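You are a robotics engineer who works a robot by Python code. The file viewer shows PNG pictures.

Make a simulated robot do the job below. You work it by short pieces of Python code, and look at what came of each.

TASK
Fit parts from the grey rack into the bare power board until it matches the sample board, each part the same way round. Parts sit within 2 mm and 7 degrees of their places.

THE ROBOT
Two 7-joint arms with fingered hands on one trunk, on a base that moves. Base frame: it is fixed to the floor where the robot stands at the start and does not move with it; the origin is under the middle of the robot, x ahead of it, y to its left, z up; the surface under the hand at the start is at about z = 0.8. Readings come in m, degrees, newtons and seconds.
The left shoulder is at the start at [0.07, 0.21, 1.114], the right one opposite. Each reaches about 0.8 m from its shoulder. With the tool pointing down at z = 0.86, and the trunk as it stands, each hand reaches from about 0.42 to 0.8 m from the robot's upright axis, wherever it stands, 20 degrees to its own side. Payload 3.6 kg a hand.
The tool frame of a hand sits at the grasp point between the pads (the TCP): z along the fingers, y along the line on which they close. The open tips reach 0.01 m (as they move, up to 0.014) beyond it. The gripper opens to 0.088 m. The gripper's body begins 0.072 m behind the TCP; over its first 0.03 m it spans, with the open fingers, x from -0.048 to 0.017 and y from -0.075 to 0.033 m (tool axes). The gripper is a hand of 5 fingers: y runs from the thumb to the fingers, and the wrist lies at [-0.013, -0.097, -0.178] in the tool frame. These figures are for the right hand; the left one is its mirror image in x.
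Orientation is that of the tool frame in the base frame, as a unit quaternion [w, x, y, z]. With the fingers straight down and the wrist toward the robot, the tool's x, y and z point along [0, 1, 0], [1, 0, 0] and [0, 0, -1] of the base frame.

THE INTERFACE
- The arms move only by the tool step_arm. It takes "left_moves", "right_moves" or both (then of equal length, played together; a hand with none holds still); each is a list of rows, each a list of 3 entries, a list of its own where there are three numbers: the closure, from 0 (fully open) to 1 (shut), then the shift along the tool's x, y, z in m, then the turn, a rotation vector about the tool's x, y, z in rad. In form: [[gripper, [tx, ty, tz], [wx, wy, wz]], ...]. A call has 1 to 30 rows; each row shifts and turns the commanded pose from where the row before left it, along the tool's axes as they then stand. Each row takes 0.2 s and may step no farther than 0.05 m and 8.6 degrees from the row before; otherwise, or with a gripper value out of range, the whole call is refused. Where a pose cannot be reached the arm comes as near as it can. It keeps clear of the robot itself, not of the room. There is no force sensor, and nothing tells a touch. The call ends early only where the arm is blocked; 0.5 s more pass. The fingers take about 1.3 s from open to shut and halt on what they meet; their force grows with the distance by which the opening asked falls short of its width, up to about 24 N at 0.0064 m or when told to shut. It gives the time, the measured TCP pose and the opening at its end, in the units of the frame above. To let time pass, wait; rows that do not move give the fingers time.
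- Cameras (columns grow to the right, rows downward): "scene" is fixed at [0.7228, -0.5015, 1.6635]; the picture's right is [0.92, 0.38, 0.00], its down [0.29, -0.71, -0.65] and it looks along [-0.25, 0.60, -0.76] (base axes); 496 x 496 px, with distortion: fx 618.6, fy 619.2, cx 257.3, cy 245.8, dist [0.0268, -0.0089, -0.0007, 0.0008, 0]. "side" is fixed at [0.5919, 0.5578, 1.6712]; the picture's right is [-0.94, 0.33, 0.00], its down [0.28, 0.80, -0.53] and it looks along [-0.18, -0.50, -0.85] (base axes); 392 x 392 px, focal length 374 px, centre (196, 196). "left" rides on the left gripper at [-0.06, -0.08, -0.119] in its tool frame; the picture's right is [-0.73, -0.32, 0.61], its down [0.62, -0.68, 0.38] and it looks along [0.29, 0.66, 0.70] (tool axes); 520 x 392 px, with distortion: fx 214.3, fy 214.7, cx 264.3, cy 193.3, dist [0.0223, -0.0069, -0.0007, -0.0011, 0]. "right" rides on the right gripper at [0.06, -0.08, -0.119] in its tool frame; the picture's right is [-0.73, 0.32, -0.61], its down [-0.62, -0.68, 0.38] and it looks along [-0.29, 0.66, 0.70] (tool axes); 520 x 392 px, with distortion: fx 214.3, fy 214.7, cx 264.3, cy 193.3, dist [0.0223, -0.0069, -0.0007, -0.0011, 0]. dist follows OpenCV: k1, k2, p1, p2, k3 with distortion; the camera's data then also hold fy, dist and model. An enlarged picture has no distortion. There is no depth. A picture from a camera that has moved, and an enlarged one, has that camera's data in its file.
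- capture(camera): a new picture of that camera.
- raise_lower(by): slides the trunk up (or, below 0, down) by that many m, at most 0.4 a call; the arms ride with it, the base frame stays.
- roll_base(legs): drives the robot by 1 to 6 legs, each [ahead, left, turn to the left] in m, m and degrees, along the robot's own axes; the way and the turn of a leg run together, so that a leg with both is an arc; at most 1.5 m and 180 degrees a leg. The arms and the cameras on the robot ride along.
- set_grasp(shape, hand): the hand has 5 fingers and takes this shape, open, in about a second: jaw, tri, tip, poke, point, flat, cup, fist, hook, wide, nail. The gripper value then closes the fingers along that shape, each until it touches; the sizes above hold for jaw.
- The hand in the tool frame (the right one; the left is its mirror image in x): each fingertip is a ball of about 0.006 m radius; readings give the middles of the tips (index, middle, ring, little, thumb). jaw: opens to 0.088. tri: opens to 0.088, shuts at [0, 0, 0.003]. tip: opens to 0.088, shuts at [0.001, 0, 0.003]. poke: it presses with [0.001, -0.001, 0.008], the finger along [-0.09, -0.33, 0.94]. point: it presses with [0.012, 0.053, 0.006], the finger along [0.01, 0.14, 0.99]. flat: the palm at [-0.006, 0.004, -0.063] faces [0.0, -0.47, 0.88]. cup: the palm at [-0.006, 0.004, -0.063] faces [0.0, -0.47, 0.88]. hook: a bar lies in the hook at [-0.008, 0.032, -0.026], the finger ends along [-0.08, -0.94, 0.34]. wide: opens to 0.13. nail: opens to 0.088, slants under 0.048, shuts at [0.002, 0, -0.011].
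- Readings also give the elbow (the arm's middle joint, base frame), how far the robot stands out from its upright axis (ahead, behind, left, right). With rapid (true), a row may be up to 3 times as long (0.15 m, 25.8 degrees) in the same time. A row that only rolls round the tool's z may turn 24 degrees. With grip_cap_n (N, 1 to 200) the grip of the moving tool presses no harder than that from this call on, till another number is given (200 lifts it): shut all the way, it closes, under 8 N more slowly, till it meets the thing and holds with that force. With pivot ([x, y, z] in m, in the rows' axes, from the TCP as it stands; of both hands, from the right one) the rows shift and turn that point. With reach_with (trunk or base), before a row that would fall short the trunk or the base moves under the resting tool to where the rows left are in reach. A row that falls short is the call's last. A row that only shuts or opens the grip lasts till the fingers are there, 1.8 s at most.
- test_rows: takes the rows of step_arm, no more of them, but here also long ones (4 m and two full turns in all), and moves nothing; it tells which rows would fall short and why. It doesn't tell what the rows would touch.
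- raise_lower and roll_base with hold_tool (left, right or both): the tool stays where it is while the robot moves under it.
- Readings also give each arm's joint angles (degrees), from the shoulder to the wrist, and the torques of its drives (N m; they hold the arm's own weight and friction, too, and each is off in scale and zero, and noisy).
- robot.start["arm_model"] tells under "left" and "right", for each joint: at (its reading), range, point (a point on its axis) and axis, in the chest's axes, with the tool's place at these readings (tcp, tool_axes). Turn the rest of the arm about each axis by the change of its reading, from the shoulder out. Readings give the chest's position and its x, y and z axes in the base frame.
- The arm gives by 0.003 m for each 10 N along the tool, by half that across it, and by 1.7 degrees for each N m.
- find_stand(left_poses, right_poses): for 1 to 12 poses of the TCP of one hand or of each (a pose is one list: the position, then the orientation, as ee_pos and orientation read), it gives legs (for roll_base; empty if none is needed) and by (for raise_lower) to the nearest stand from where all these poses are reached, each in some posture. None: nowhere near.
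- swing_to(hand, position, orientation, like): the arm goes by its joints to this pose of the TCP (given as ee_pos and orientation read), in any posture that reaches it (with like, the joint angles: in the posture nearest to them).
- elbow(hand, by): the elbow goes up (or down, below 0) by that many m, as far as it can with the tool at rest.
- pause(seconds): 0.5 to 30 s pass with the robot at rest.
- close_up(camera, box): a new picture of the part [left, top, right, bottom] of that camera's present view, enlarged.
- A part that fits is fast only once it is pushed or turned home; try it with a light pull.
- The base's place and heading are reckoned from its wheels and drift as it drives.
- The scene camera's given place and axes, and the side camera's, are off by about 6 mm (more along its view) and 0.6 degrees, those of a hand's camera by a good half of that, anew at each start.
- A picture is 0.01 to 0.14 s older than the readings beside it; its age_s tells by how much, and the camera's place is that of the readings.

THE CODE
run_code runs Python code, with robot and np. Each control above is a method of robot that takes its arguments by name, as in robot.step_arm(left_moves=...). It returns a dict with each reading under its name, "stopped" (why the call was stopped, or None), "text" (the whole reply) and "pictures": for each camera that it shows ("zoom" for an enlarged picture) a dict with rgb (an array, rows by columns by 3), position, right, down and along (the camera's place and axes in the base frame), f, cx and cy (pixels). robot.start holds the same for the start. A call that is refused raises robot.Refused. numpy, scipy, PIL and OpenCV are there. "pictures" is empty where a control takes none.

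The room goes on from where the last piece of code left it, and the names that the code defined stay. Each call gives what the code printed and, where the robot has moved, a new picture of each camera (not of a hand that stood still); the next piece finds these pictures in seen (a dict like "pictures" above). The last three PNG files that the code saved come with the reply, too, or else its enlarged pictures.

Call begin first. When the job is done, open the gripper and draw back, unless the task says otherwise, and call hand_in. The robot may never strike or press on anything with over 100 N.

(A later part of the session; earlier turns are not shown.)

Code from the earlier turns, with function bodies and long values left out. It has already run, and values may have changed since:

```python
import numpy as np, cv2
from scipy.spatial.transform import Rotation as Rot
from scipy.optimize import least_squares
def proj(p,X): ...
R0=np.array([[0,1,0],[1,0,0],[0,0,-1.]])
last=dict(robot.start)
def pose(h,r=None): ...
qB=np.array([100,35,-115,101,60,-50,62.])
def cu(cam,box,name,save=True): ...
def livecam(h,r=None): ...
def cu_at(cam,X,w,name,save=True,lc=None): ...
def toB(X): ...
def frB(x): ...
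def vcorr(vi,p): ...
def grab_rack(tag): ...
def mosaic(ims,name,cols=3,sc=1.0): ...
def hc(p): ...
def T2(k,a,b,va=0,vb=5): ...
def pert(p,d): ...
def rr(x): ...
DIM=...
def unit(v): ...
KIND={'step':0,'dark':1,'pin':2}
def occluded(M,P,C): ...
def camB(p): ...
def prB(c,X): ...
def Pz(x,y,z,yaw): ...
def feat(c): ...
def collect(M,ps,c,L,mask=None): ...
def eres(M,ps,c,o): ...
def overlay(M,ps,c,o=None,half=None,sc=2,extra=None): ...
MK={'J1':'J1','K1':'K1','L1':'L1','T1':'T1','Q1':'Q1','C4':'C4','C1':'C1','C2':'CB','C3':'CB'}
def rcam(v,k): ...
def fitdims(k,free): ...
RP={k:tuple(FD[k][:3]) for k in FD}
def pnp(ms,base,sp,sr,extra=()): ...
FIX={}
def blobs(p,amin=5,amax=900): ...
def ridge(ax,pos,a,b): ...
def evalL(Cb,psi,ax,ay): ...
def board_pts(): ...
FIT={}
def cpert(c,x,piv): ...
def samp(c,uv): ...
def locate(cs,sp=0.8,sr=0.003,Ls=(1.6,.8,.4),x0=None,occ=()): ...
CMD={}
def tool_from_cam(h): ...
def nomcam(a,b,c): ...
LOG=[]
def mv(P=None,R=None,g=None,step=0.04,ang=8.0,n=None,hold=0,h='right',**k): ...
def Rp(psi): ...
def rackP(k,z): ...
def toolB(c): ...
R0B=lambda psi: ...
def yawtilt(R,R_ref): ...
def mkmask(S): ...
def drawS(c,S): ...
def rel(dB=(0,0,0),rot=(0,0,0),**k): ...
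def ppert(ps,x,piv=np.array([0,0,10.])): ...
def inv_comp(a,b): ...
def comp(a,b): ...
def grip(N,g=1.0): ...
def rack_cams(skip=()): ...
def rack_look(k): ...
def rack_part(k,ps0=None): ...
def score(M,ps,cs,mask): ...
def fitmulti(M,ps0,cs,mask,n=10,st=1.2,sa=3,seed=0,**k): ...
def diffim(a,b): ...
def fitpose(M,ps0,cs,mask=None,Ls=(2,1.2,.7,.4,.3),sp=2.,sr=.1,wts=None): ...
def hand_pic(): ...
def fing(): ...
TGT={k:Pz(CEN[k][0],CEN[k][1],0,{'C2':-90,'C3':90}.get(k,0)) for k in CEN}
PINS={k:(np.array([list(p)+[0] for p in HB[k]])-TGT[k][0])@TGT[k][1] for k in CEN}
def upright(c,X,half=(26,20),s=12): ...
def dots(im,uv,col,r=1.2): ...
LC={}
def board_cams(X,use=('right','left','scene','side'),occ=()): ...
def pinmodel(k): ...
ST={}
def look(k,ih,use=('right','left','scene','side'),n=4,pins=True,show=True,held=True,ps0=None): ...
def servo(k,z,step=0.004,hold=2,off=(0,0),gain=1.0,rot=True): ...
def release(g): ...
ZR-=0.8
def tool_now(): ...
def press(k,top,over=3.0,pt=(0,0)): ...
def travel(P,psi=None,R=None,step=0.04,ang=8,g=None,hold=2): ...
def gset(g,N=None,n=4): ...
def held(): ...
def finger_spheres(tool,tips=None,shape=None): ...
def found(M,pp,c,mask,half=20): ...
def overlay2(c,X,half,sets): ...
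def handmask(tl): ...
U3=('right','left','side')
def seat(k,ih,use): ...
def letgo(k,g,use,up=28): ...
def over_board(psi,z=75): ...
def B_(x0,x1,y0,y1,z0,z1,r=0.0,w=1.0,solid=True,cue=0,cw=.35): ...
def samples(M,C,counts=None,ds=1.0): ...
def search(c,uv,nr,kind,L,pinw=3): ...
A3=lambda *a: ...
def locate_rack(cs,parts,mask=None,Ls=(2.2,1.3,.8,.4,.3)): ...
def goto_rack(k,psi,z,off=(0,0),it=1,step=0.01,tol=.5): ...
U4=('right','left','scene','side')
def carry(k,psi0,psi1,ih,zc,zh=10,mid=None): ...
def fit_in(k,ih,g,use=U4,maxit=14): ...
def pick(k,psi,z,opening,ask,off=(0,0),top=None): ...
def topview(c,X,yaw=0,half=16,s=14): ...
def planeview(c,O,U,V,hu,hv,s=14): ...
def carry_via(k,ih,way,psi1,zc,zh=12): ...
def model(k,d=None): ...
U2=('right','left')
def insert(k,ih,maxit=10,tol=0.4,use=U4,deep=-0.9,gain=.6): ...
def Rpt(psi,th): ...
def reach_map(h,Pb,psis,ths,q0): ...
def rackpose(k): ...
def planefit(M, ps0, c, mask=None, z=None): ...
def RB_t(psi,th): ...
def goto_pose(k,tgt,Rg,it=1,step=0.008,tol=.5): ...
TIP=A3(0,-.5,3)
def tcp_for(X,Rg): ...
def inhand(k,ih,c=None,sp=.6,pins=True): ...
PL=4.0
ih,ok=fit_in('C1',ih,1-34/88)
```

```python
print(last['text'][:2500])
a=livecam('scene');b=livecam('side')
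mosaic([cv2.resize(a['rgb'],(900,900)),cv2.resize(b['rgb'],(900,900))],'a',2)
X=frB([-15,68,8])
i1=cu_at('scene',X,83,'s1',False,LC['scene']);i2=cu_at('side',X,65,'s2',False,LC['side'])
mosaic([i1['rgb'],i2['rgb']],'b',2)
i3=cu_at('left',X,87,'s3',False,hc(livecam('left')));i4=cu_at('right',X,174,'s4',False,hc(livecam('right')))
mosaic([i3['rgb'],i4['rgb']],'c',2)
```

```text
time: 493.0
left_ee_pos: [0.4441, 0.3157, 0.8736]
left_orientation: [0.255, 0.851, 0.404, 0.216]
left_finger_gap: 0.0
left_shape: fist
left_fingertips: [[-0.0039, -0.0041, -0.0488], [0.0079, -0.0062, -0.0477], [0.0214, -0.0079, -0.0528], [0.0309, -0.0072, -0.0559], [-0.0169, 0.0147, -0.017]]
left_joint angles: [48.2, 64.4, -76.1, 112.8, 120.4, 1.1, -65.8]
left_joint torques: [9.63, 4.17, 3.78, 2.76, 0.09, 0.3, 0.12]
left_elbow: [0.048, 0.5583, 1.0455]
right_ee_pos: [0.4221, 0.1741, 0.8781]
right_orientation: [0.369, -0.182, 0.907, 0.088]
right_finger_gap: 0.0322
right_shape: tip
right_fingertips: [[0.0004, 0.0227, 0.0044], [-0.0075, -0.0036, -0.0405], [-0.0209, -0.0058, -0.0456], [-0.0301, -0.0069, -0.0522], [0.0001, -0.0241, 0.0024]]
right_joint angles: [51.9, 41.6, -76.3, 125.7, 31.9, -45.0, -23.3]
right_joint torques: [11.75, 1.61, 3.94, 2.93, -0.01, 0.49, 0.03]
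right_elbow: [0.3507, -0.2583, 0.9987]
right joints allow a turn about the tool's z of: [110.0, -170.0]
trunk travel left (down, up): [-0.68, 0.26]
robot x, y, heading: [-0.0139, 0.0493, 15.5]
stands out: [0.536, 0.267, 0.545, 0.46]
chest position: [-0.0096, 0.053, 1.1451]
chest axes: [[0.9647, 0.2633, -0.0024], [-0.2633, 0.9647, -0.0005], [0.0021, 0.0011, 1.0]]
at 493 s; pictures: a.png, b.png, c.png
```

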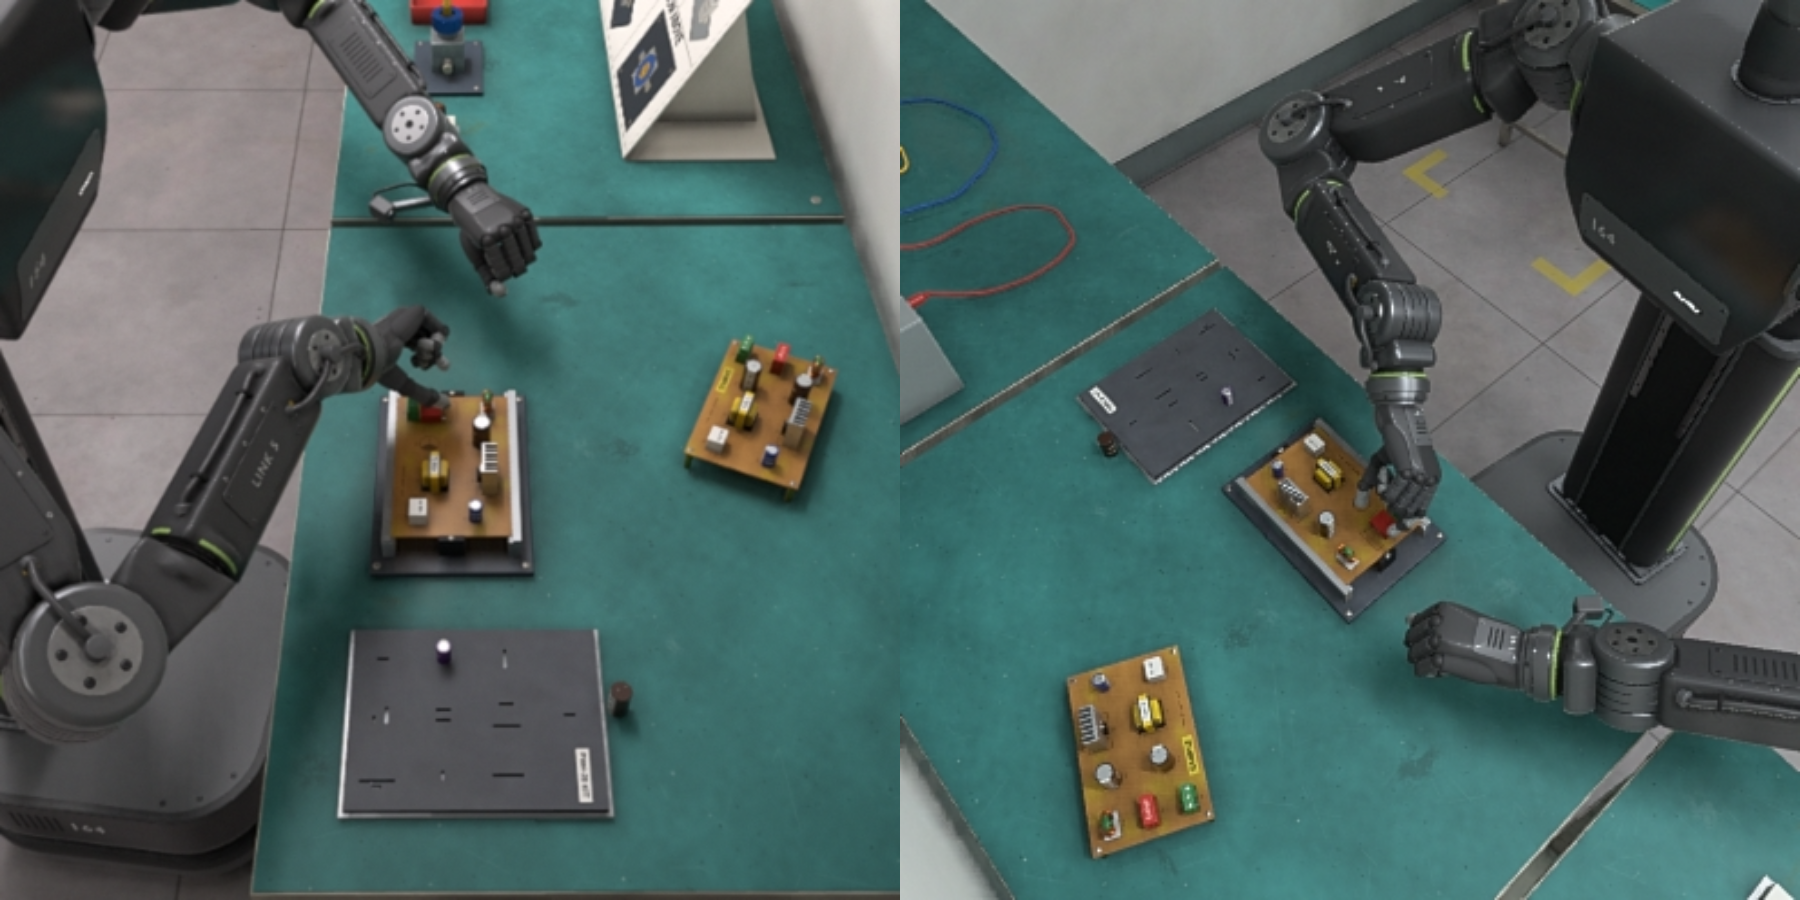

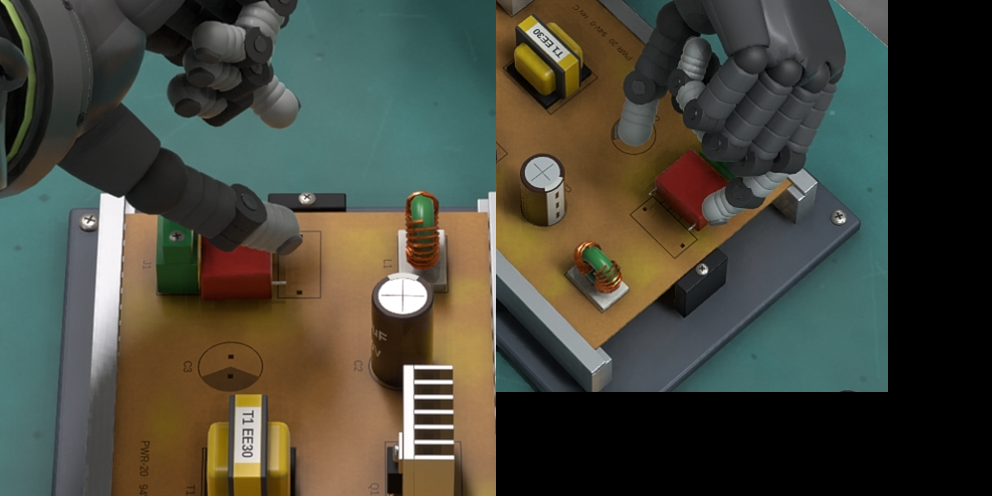

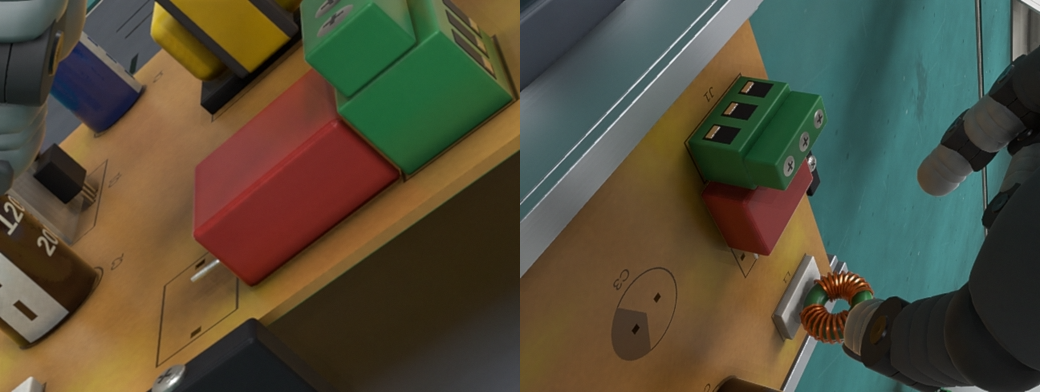

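```python
print(np.array(LOG[-10:]).round(1))
def Rx(a): return Rot.from_euler('x',a,degrees=True).as_matrix()
def Ry(a): return Rot.from_euler('y',a,degrees=True).as_matrix()
ly0=(np.array([-8.5,68,6.02]),Ry(-90))
ST['cur']='C1'
C,info=board_cams(np.array([-18,68,8.]),U4,occ=[('C1',ly0)]);print(info)
tl=toolB(C['right']);print('tool',tl[0].round(2),yawtilt(tl[1],RB_t(90,-45)).round(1),'cmd',toB(CMD['right'][0]).round(2),'read',toB(pose('right')[0]).round(2))
Cb=dict(C);Cb['right']=camB(hc(cu_at('right',frB([-18,68,8]),130,'x',False,hc(livecam('right')))))
Cb['right']['C']=C['right']['C'];
cs=[C['left'],C['scene'],C['side']]
M=model('C1')+pinmodel('C1');mask=handmask(tl)
LY,st,sc=fitmulti(M,ly0,cs,mask,n=8,st=1,sa=2,sp=2);print(LY[0].round(2),yawtilt(LY[1],ly0[1]).round(2),st,sc)
ims=[overlay(M,LY,c,half=26) for c in cs]
ST['cur']='J1';FIT['C1']=LY
pj,st,sc=fitmulti(model('J1'),FIT['J1'],cs,handmask(tl),n=4,st=.5,sa=1,sp=2);print('J1',(pj[0]-TGT['J1'][0]).round(2),yawtilt(pj[1],TGT['J1'][1]).round(2),st,'before',(FIT['J1'][0]-TGT['J1'][0]).round(2))
ims+=[overlay(model('J1'),pj,c,half=26) for c in cs]
FIT.pop('C1');ST['cur']='C1'
mosaic(ims,'g',3)
qR=last['right_joint angles']
print('board C1: psi',[0,30,60,90]);reach_map('right',[0,68,15],[0,30,60,90],[-60,-45,0,25,45],qB)
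print('rack slot: psi',[-30,-15,0,15,30]);reach_map('right',[47,-298,-8],[-30,-15,0,15,30],[-45,0,35,45,55],qB)
```

```text
[[-1.8  0.2 -1.8 -0.2  0.3  0.2]
 [-2.3  0.9 -2.6 -0.2  0.3  0.2]
 [-2.6 -0.1 -2.7 -0.1  0.1  0.1]
 [-3.1 -0.9 -1.4  0.1  0.2  0.1]
 [-0.6  0.2 -2.8 -0.1  0.3 -0.1]
 [-1.1  0.2 -2.7 -0.1  0.3 -0.2]
 [-1.2  1.2 -3.6 -0.1  0.4 -0.2]
 [-2.   0.3 -2.6 -0.2  0.2  0.1]
 [-2.1 -0.2 -2.8 -0.2  0.1 -0. ]
 [-2.5  0.1 -2.3 -0.2  0.1  0.1]]
{'right': ((112, 0.05), [0.7, 0.3, 0.4]), 'left': ((210, 0.06), [-0.2, 0.2, -1.4])}
tool [-7.58 67.84 45.32] [1.4 0.5 0.6] cmd [-6.96 67.31 47.2 ] read [-9.46 67.4  44.87]
[-8.05 66.29  6.02] [0.52 0.07 0.79] [('left', 65, 72, 0.19), ('scene', 47, 62, 0.49), ('side', 85, 90, 0.43)] [212, 212, 212, 212, 212, 212, 212, 182]
J1 [-0.15 -0.25 -0.34] [-0.43  0.1  -1.09] [('left', 58, 61, 0.19), ('scene', 34, 43, 0.17), ('side', 13, 23, 0.62)] before [-0.06 -0.03 -0.31]
board C1: psi [0, 30, 60, 90]
th -60    .    .  123  334
th -45    .  388  303  369
th   0  302  323  386  386
th  25  267  320  284  338
th  45  226  349  233    .
rack slot: psi [-30, -15, 0, 15, 30]
th -45  336  319  304  299  282
th   0  304  308  314  317  300
th  35  285  274  263  255  240
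th  45  275  247  243  232    .
th  55  262  217  212    .    .
at 493 s; pictures: g.png
```

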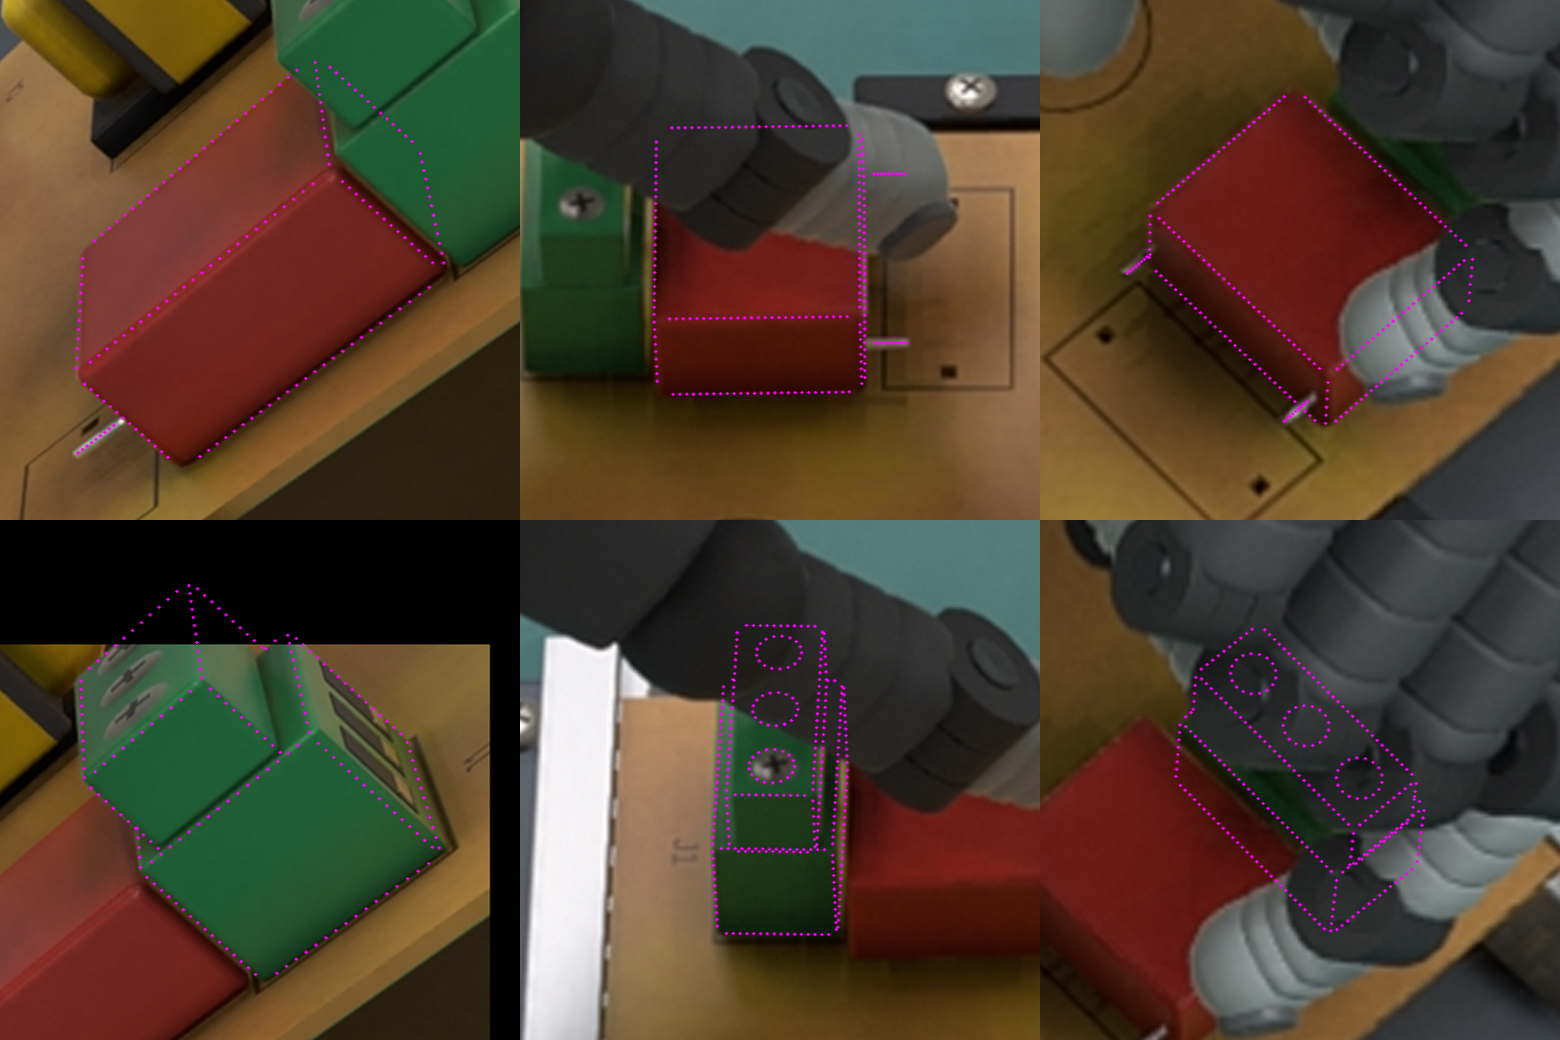

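```python
def tipsB(tl):
    f=np.array(last['right_fingertips'])*1000;return f[[0,4]]@tl[1].T+tl[0]
def step_to(tt,Rg,gain=1.,step=0.005,occ=()):
    C,info=board_cams(tt,('right',),occ=occ);t,R=toolB(C['right'])
    rot=-yawtilt(R,Rg);rot=rot*(np.abs(rot)>.8)
    rel((tt-t)*gain,rot,step=step,hold=2)
    C,info=board_cams(tt,('right',),occ=occ);t,R=toolB(C['right']);print('err',(t-tt).round(2),yawtilt(R,Rg).round(1),info,'tips',tipsB((t,R)).round(1).tolist());return (t,R)
def show_tips(tl,X,extra=None,name='g',use=U4):
    C,info=board_cams(X,use);ims=[]
    for c in C.values():
        im=c['rgb'].copy()
        for p in tipsB(tl):
            u=prB(c,p[None])[0];d=((p-c['C'])@c['R'])[2];cv2.circle(im,(int(u[0]),int(u[1])),int(6*c['f']/d),(255,255,0),1)
        ims.append(im)
    mosaic(ims,name,2);return C
Rg=RB_t(90.8,-45);Xg=LY[0]+LY[1]@[1.6,0,12];tt=tcp_for(Xg,Rg);print(Xg,tt)
tl=step_to(tt+[0,0,30],Rg,occ=[('C1',LY)])
tl=step_to(tt+[0,0,13],Rg,occ=[('C1',LY)])
C=show_tips(tl,Xg)
```

```text
[-20.051   66.1058   7.631 ] [-22.1791  66.5761   9.7523]
err [ 0.04 -0.94  1.07] [ 0.4  0.5 -0.1] {'right': ((130, 0.04), [0.9, 0.7, 1.4])} tips [[-19.6, 88.4, 37.6], [-20.2, 41.6, 38.9]]
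err [-1.04  0.42 -0.57] [ 0.3  0.6 -0.1] {'right': ((155, 0.04), [-0.6, 0.6, 0.2])} tips [[-20.7, 89.7, 18.9], [-21.3, 42.9, 20.2]]
at 496 s; pictures: scene, right, side, g.png
```

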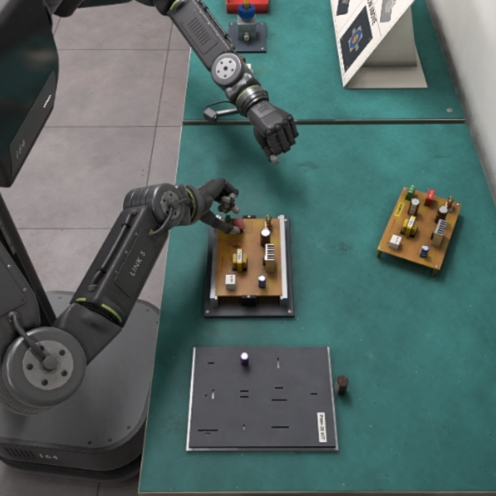

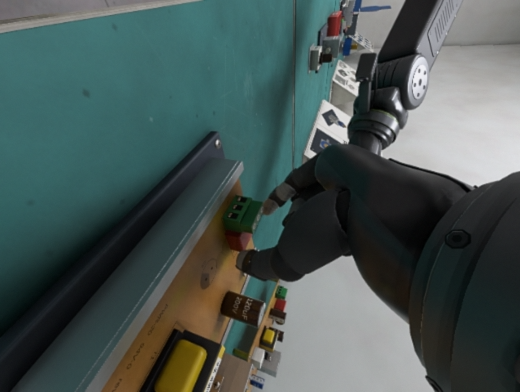

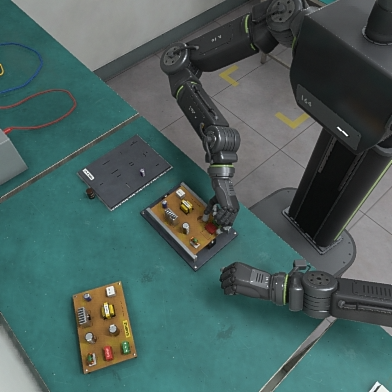

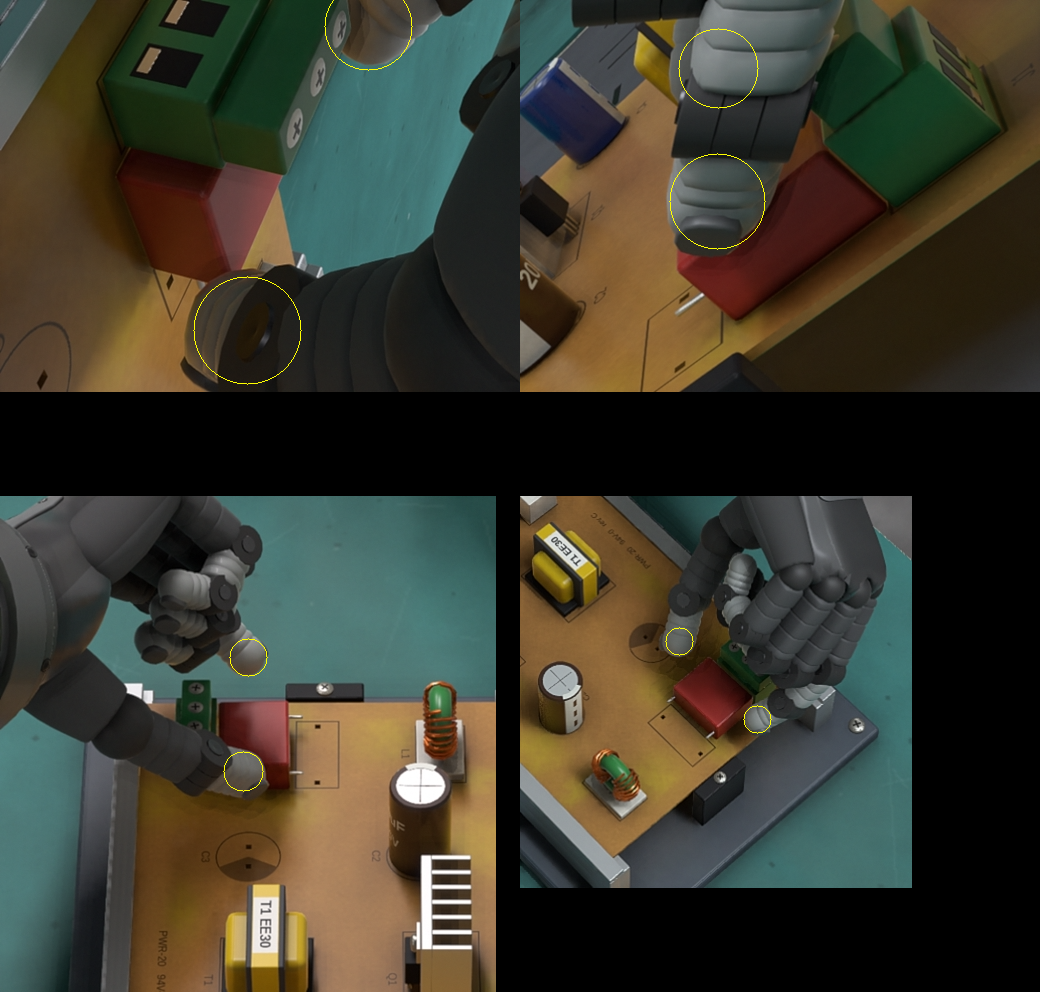

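```python
tl=step_to(tt+[0,0,4],Rg,occ=[('C1',LY)],step=0.004)
for i in range(3):
    tl=step_to(tt+[0,0,0.2],Rg,gain=.85,occ=[('C1',LY)],step=0.003)
    if np.abs(tl[0]-tt-[0,0,.2]).max()<.6: break
C=show_tips(tl,Xg)
```

```text
err [-0.12  0.51  1.41] [ 0.4  0.5 -0.1] {'right': ((128, 0.05), [-0.0, 1.2, 1.1])} tips [[-19.8, 89.8, 11.9], [-20.4, 43.0, 13.2]]
err [ 0.64 -0.65  0.26] [ 0.4  0.6 -0.1] {'right': ((111, 0.06), [2.4, 0.5, 0.5])} tips [[-19.0, 88.7, 6.9], [-19.6, 41.9, 8.3]]
err [0.7  0.5  0.52] [ 0.3  0.5 -0.2] {'right': ((113, 0.06), [1.7, 1.0, 0.7])} tips [[-18.9, 89.8, 7.2], [-19.6, 43.0, 8.6]]
err [-0.45 -0.01 -0.03] [ 0.4  0.6 -0.1] {'right': ((109, 0.05), [1.9, 0.6, 0.9])} tips [[-20.1, 89.3, 6.7], [-20.7, 42.5, 8.0]]
at 499 s; pictures: scene, right, side, g.png
```

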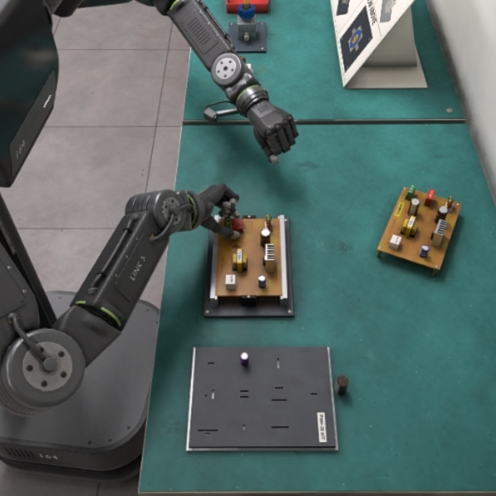

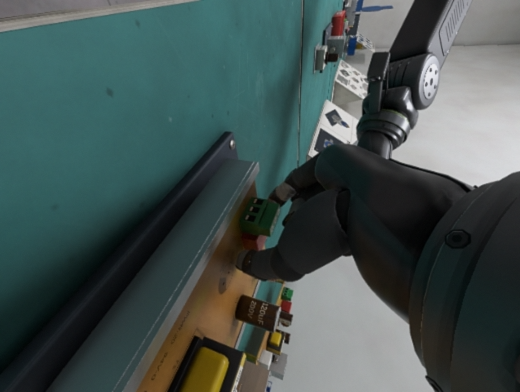

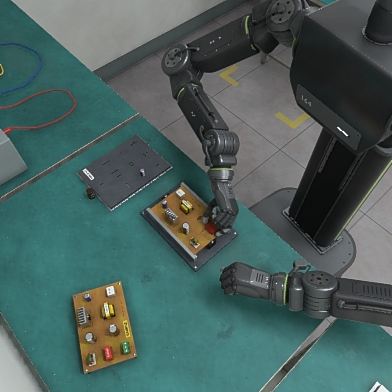

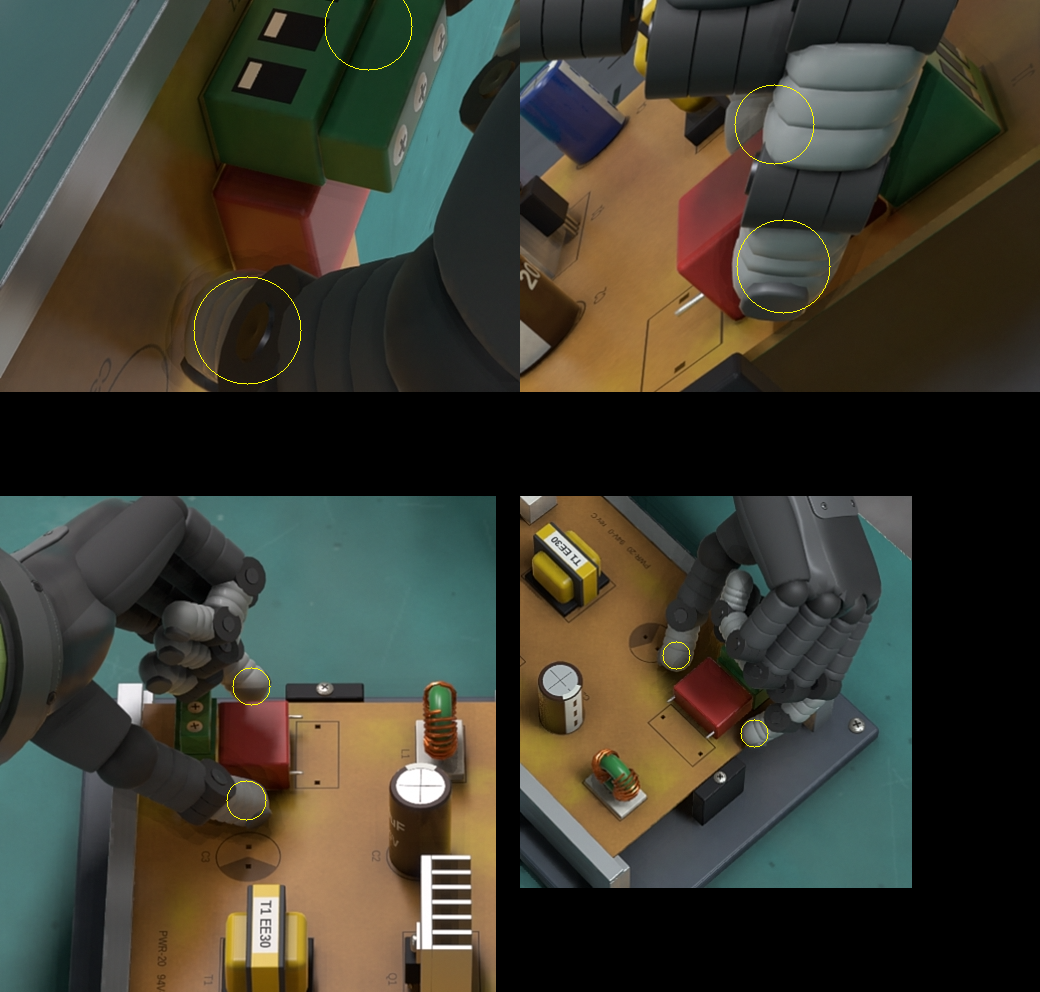

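```python
def rectify(c,x0,x1,y0,y1,z,s=10):
    xs=np.arange(x0,x1,1/s)+.5/s;ys=np.arange(y1,y0,-1/s)-.5/s;X,Y=np.meshgrid(xs,ys)
    u=prB(c,np.c_[X.ravel(),Y.ravel(),np.full(X.size,z)]).astype(np.float32)-.5
    return cv2.remap(c['rgb'],u[:,0].reshape(X.shape),u[:,1].reshape(X.shape),cv2.INTER_CUBIC)
def fixcam(cam,X,w=None):
    return camB(pert(cu_at(cam,frB(X),w or {'scene':83,'side':65}[cam],'f0',False,LC[cam]),FIX[cam]))
ims=[]
for cam in('scene','side'):
    c=fixcam(cam,[47,-298,ZR]);im=rectify(c,17,77,-318,-278,ZR,12);ims.append(im)
for cam,w in(('scene',200),('side',150)):
    c=fixcam(cam,[21,-246,ZR],w);im=rectify(c,-100,140,-335,-160,ZR,3);ims.append(im)
mosaic(ims,'g',2)
```

```text
at 499 s; pictures: g.png
```

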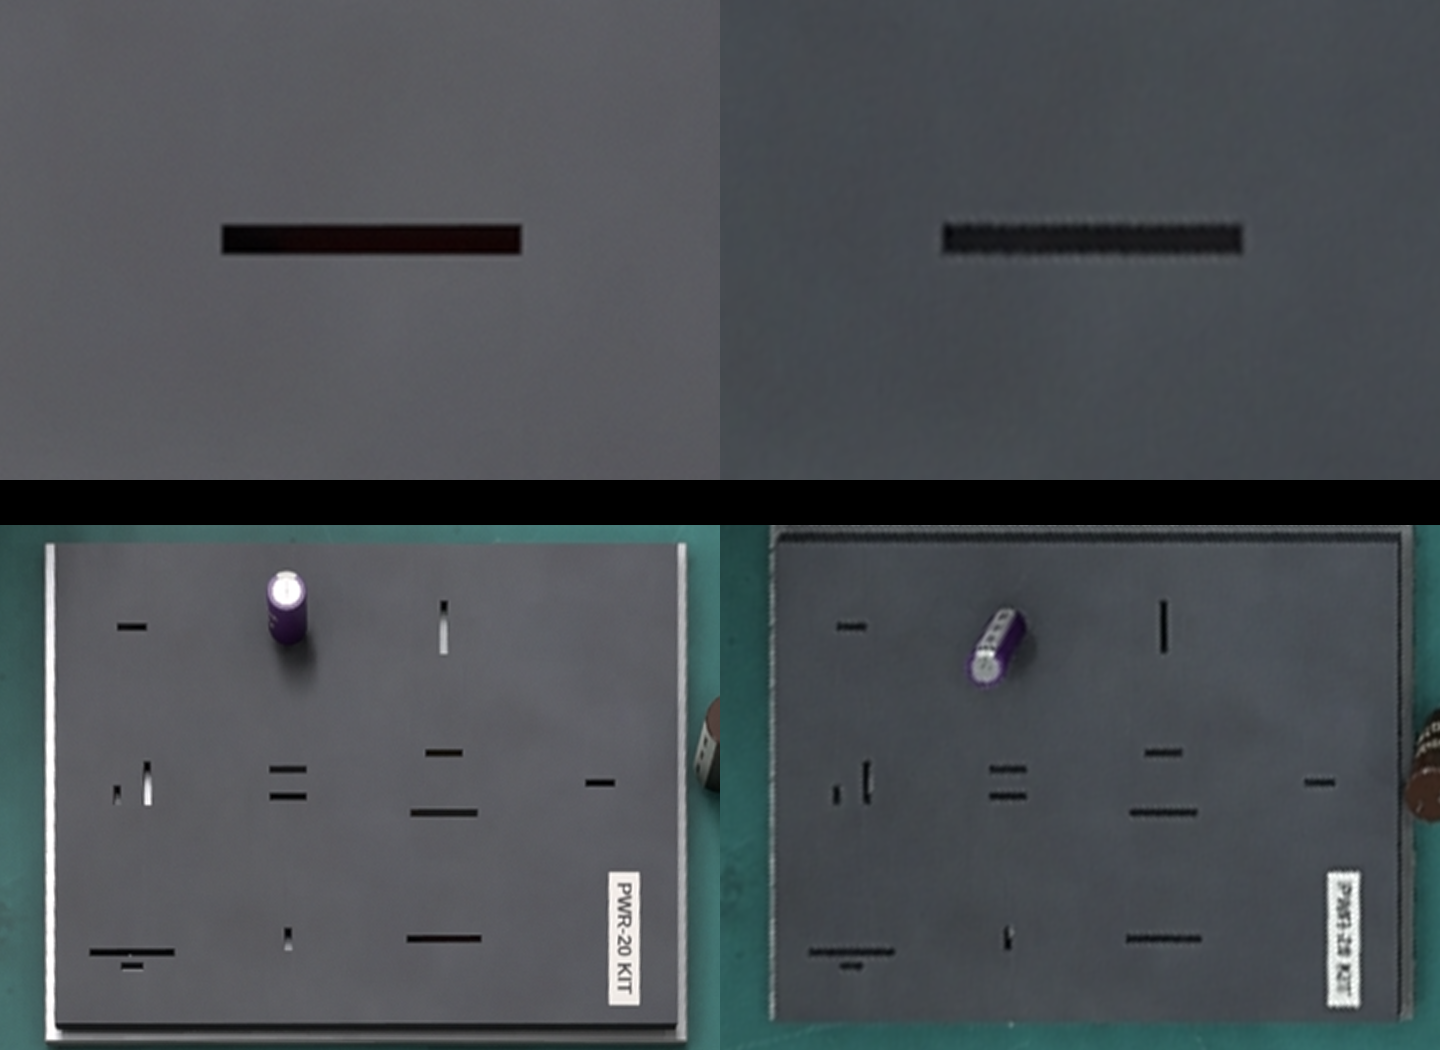

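```python
from scipy.ndimage import gaussian_filter1d
rects=[(-60.7,-51,-195.2,-192.8),(46.8,49.2,-203,-185.3),(-62.2,-59.8,-253.3,-247),(-52,-49.6,-253.3,-239),(-10,2.3,-242.7,-240.3),(-10,2.3,-251.7,-249.3),(42,54.3,-237.2,-234.8),(37,59,-257.2,-254.8),(95.3,105,-247.2,-244.8),(-70,-42,-303.7,-301.3),(-59.7,-52.3,-308.2,-305.8),(-5.2,-2.8,-301.7,-294.3),(35.5,60.5,-299.2,-296.8),(103,113.3,-320,-275.7)]
def meas_rect(c,r,sg):
    m=2.5;s=12;x0,x1,y0,y1=r[0]-m,r[1]+m,r[2]-m,r[3]+m
    im=rectify(c,x0,x1,y0,y1,ZR,s).astype(float).mean(2)[::-1];xs=np.arange(x0,x1,1/s)+.5/s;ys=(np.arange(y1,y0,-1/s)-.5/s)[::-1]
    px=im[(ys>r[2]+.6)&(ys<r[3]-.6)].mean(0);py=im[:,(xs>r[0]+.6)&(xs<r[1]-.6)].mean(1);o=[]
    for p,a,e,d in((px,xs,r[0],1),(px,xs,r[1],-1),(py,ys,r[2],1),(py,ys,r[3],-1)):
        g=gaussian_filter1d(p,1.5,order=1)*d*sg;w=np.abs(a-e)<1.1;g=np.clip(g*w,0,None);g=np.clip(g-.5*g.max(),0,None);o.append((g*a).sum()/max(g.sum(),1e-9))
    return np.array(o)
SL=[]
for i,r in enumerate(rects):
    X=[(r[0]+r[1])/2,(r[2]+r[3])/2,ZR];sg=1 if i==len(rects)-1 else -1
    a=meas_rect(fixcam('scene',X),r,sg);b=meas_rect(fixcam('side',X),r,sg);print(a.round(2),(b-a).round(2));SL.append((a,b))
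print(KIND)
```

```text
[ -61.07  -51.09 -195.18 -192.75] [ 0.09  0.12 -0.    0.02]
[  46.58   48.58 -202.7  -185.16] [ 0.26  0.66 -0.06  0.05]
[ -62.32  -59.86 -252.36 -246.71] [ 0.14  0.05 -0.79 -0.03]
[ -52.36  -50.56 -253.25 -238.73] [ 0.24  0.67  0.15 -0.06]
[ -10.3     2.18 -242.66 -240.23] [ 0.09  0.11 -0.02 -0.03]
[ -10.25    2.17 -251.64 -249.22] [ 0.1   0.07 -0.04  0.03]
[  41.72   54.14 -237.17 -234.74] [ 0.07  0.07 -0.01  0.02]
[  36.71   59.15 -257.2  -254.74] [ 0.08  0.09  0.03 -0.02]
[  95.03  104.9  -247.22 -244.75] [-0.    0.08  0.05  0.03]
[ -70.25  -41.85 -303.64 -301.21] [ 0.03  0.13 -0.04 -0.02]
[ -59.83  -52.27 -308.08 -305.7 ] [ 0.08  0.08 -0.07 -0.03]
[  -5.33   -2.91 -300.95 -294.24] [ 0.16  0.13 -0.73 -0.01]
[  35.5    60.4  -299.21 -296.74] [0.07 0.12 0.03 0.01]
[ 102.93  113.02 -319.86 -275.82] [-0.07  0.03 -0.41 -0.16]
{'step': 0, 'dark': 1, 'pin': 2}
at 499 s; pictures: 2294_zoom.png, 2295_zoom.png, 2296_zoom.png
```

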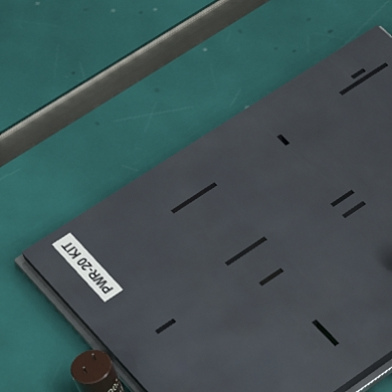

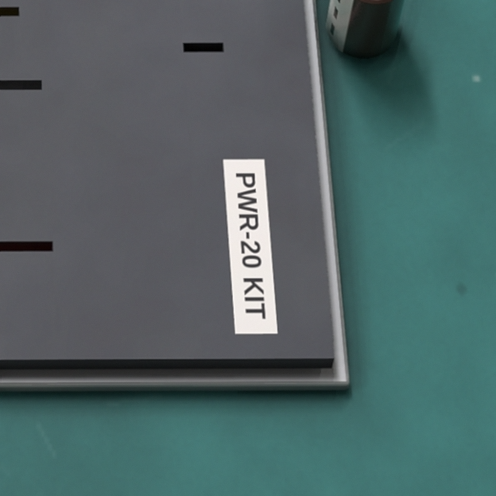

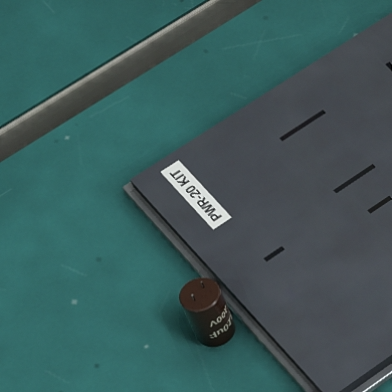

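```python
SLR=[]
for i,(a,b) in enumerate(SL): SLR.append(b if i in(1,2,3,11) else ((a+b)/2 if i<13 else a))
SP=[];SN=[]
for i,r in enumerate(SLR):
    sg=-1 if i==13 else 1
    for x,n in((r[0],-1),(r[1],1)):
        for y in np.linspace(r[2]+.7,r[3]-.7,max(2,int((r[3]-r[2])/1.5))): SP.append([x,y,ZR]);SN.append([n*sg,0,0])
    for y,n in((r[2],-1),(r[3],1)):
        for x in np.linspace(r[0]+.7,r[1]-.7,max(2,int((r[1]-r[0])/1.5))): SP.append([x,y,ZR]);SN.append([0,n*sg,0])
SP=np.array(SP);SN=np.array(SN,float);STg=np.cross(SN,[0,0,1.])
def locate_slots(cs,mask=None,occ=(),Ls=(3,1.6,.8,.4),sp=1.5,sr=.004):
    x=np.zeros(6)
    for c in cs: c['lg']=np.log(c['rgb'].astype(np.float32).mean(2)+12)
    for L in Ls:
        os=[]
        for c in cs:
            q=cpert(c,x,0);dep=((SP-q['C'])@q['R'])[:,2];uv=prB(q,SP);tg=unit(prB(q,SP+.1*STg)-uv);nr=np.stack([tg[:,1],-tg[:,0]],1)
            nr*=np.sign(((prB(q,SP+.1*SN)-uv)*nr).sum(1))[:,None];H,W=c['rgb'].shape[:2]
            ok=(dep>20)&(uv[:,0]>6)&(uv[:,1]>6)&(uv[:,0]<W-6)&(uv[:,1]<H-6)
            if mask is not None: ok&=~mask(q,SP)
            for k,(t,R) in occ: ok&=~occluded(model(MK[k]),(SP-t)@R,R.T@(q['C']-t))
            i=np.nonzero(ok)[0]
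            if len(i)<3: continue
            Lp=max(2,L*c['f']/np.median(dep[i]));s=np.arange(-Lp-4,Lp+4.01,.5);prof=0
            for o in(-1,0,1):
                p=(uv[i][:,None]+s[None,:,None]*nr[i][:,None]+o*tg[i][:,None]-.5).astype(np.float32);prof=prof+cv2.remap(c['lg'],p[...,0],p[...,1],cv2.INTER_LINEAR,borderMode=cv2.BORDER_REPLICATE)/3
            lin=np.exp(prof);g=gaussian_filter1d(lin,1.6,axis=1,order=1)*2/lin.mean(1,keepdims=True);sc=np.clip(g,0,None)*(np.abs(s)<=Lp)*np.exp(-.5*(s/Lp)**2)
            j=np.clip(sc.argmax(1),1,len(s)-2);ii=np.arange(len(i));a,b,cc=g[ii,j-1],g[ii,j],g[ii,j+1]
            off=s[j]+.5*np.clip(.5*(a-cc)/np.minimum(a-2*b+cc,-1e-9),-1,1);w=np.clip((b-.05)/.1,0,1)
            os.append((c,i,nr[i],uv[i]+off[:,None]*nr[i],w))
        if not os: return cs,x,(0,0,9)
        def f(x): return np.r_[np.concatenate([((prB(cpert(c,x,0),SP[i])-tgt)*nr).sum(1)*w for c,i,nr,tgt,w in os]),x[:3]/sp*.7,x[3:]/sr*.7]
        s_=least_squares(f,x,loss='cauchy',f_scale=2 if L>1 else .5,x_scale=[1,1,1,.005,.005,.005],max_nfev=25);x=s_.x
    w=np.concatenate([o[4] for o in os]);r=s_.fun[:-6][w>.3]
    return [cpert(c,x,0) for c in cs],x,(int((np.abs(r)<.7).sum()),len(w),round(float(np.median(np.abs(r))),2) if len(r) else 9)
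def slot_cams(X,occ=(),use=('right','scene','side')):
    out={};info={}
    ps=[cu('right',[205,205,292,270],'b0',False)];lcc=hc(livecam('right'));u=proj(lcc,frB(SP));fr=((frB(SP)-lcc['position'])@lcc['along'])>.03
    ok=fr&(u[:,0]>5)&(u[:,1]>5)&(u[:,1]<387)&(u[:,0]<400)&((u[:,0]<250)|(u[:,1]>285)|(u[:,1]<140));u=u[ok]
    for _ in range(3):
        if len(u)<10: break
        cn=[((np.abs(u[:,0]-a[0])<60)&(np.abs(u[:,1]-a[1])<44)).sum() for a in u];a=u[int(np.argmax(cn))]
        x0=np.clip(a[0]-65,0,390);y0=np.clip(a[1]-49,0,294);ps.append(cu('right',[x0,y0,x0+130,y0+98],'b1',False))
        u=u[~((u[:,0]>x0)&(u[:,0]<x0+130)&(u[:,1]>y0)&(u[:,1]<y0+98))]
    cs=[camB(hc(p)) for p in ps];cs,x,q=locate_slots(cs,mkmask(finger_spheres(toolB(cs[0]))),occ);out['right']=cs[0];info['right']=(q,x[:3].round(1).tolist())
    for cam in('scene','side'):
        if cam in use: out[cam]=fixcam(cam,X)
    return out,info
TGS={'C1':Pz((SLR[12][0]+SLR[12][1])/2,(SLR[12][2]+SLR[12][3])/2,ZR,-90)};print(TGS)
gset(1-24.6/88,200,n=5)
ih=look('C1',None,U4,n=3,ps0=LY,show=False);print('ih',ih[0].round(2))
rel((1.5,0,3),step=0.001,hold=2)
ih=look('C1',ih,U4,n=3);print('ih',ih[0].round(2),yawtilt(ST['pp'][1],LY[1]).round(1),(ST['pp'][0]-LY[0]).round(2),fing())
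```

```text
{'C1': (array([  48.0014, -297.9653,  -21.5   ]), array([[ 0.,  1.,  0.],
       [-1.,  0., -0.],
       [-0.,  0.,  1.]]))}
g 0.72 ask 24.6 (0.0224, [0.1, 16.4, 3.0], [-6.1, -2.8, -42.7], [-0.1, -19.4, 2.2]) 500.9
C1 pos [-7.48 -2.27  6.06] rot [  0.31 -89.96  -0.29] tips [-3.48 -2.26  6.06] max 3.48 gap 0.0224 t 500.9
ih [-8.05 -0.93 13.31]
C1 pos [-6.31 -1.57  8.15] rot [  0.01 -88.8   -0.15] tips [-2.31 -1.58  8.07] max 2.33 gap 0.0217 t 502.4
    [('right', 11, 12, 0.15), ('left', 41, 48, 0.5), ('scene', 69, 79, 0.34), ('side', 90, 97, 0.32)] [223, 223, 223] {'right': ((137, 0.07), [0.9, -0.7, 0.2]), 'left': ((187, 0.06), [-0.2, 0.2, -1.3])}
ih [-7.8  -0.9  13.71] [-0.4  1.1 -0.9] [1.75 0.14 2.13] (0.0217, [-0.2, 17.8, 4.5], [-7.1, -3.2, -40.5], [-0.3, -19.8, 3.6])
at 502 s; pictures: scene, right, side, g.png
```

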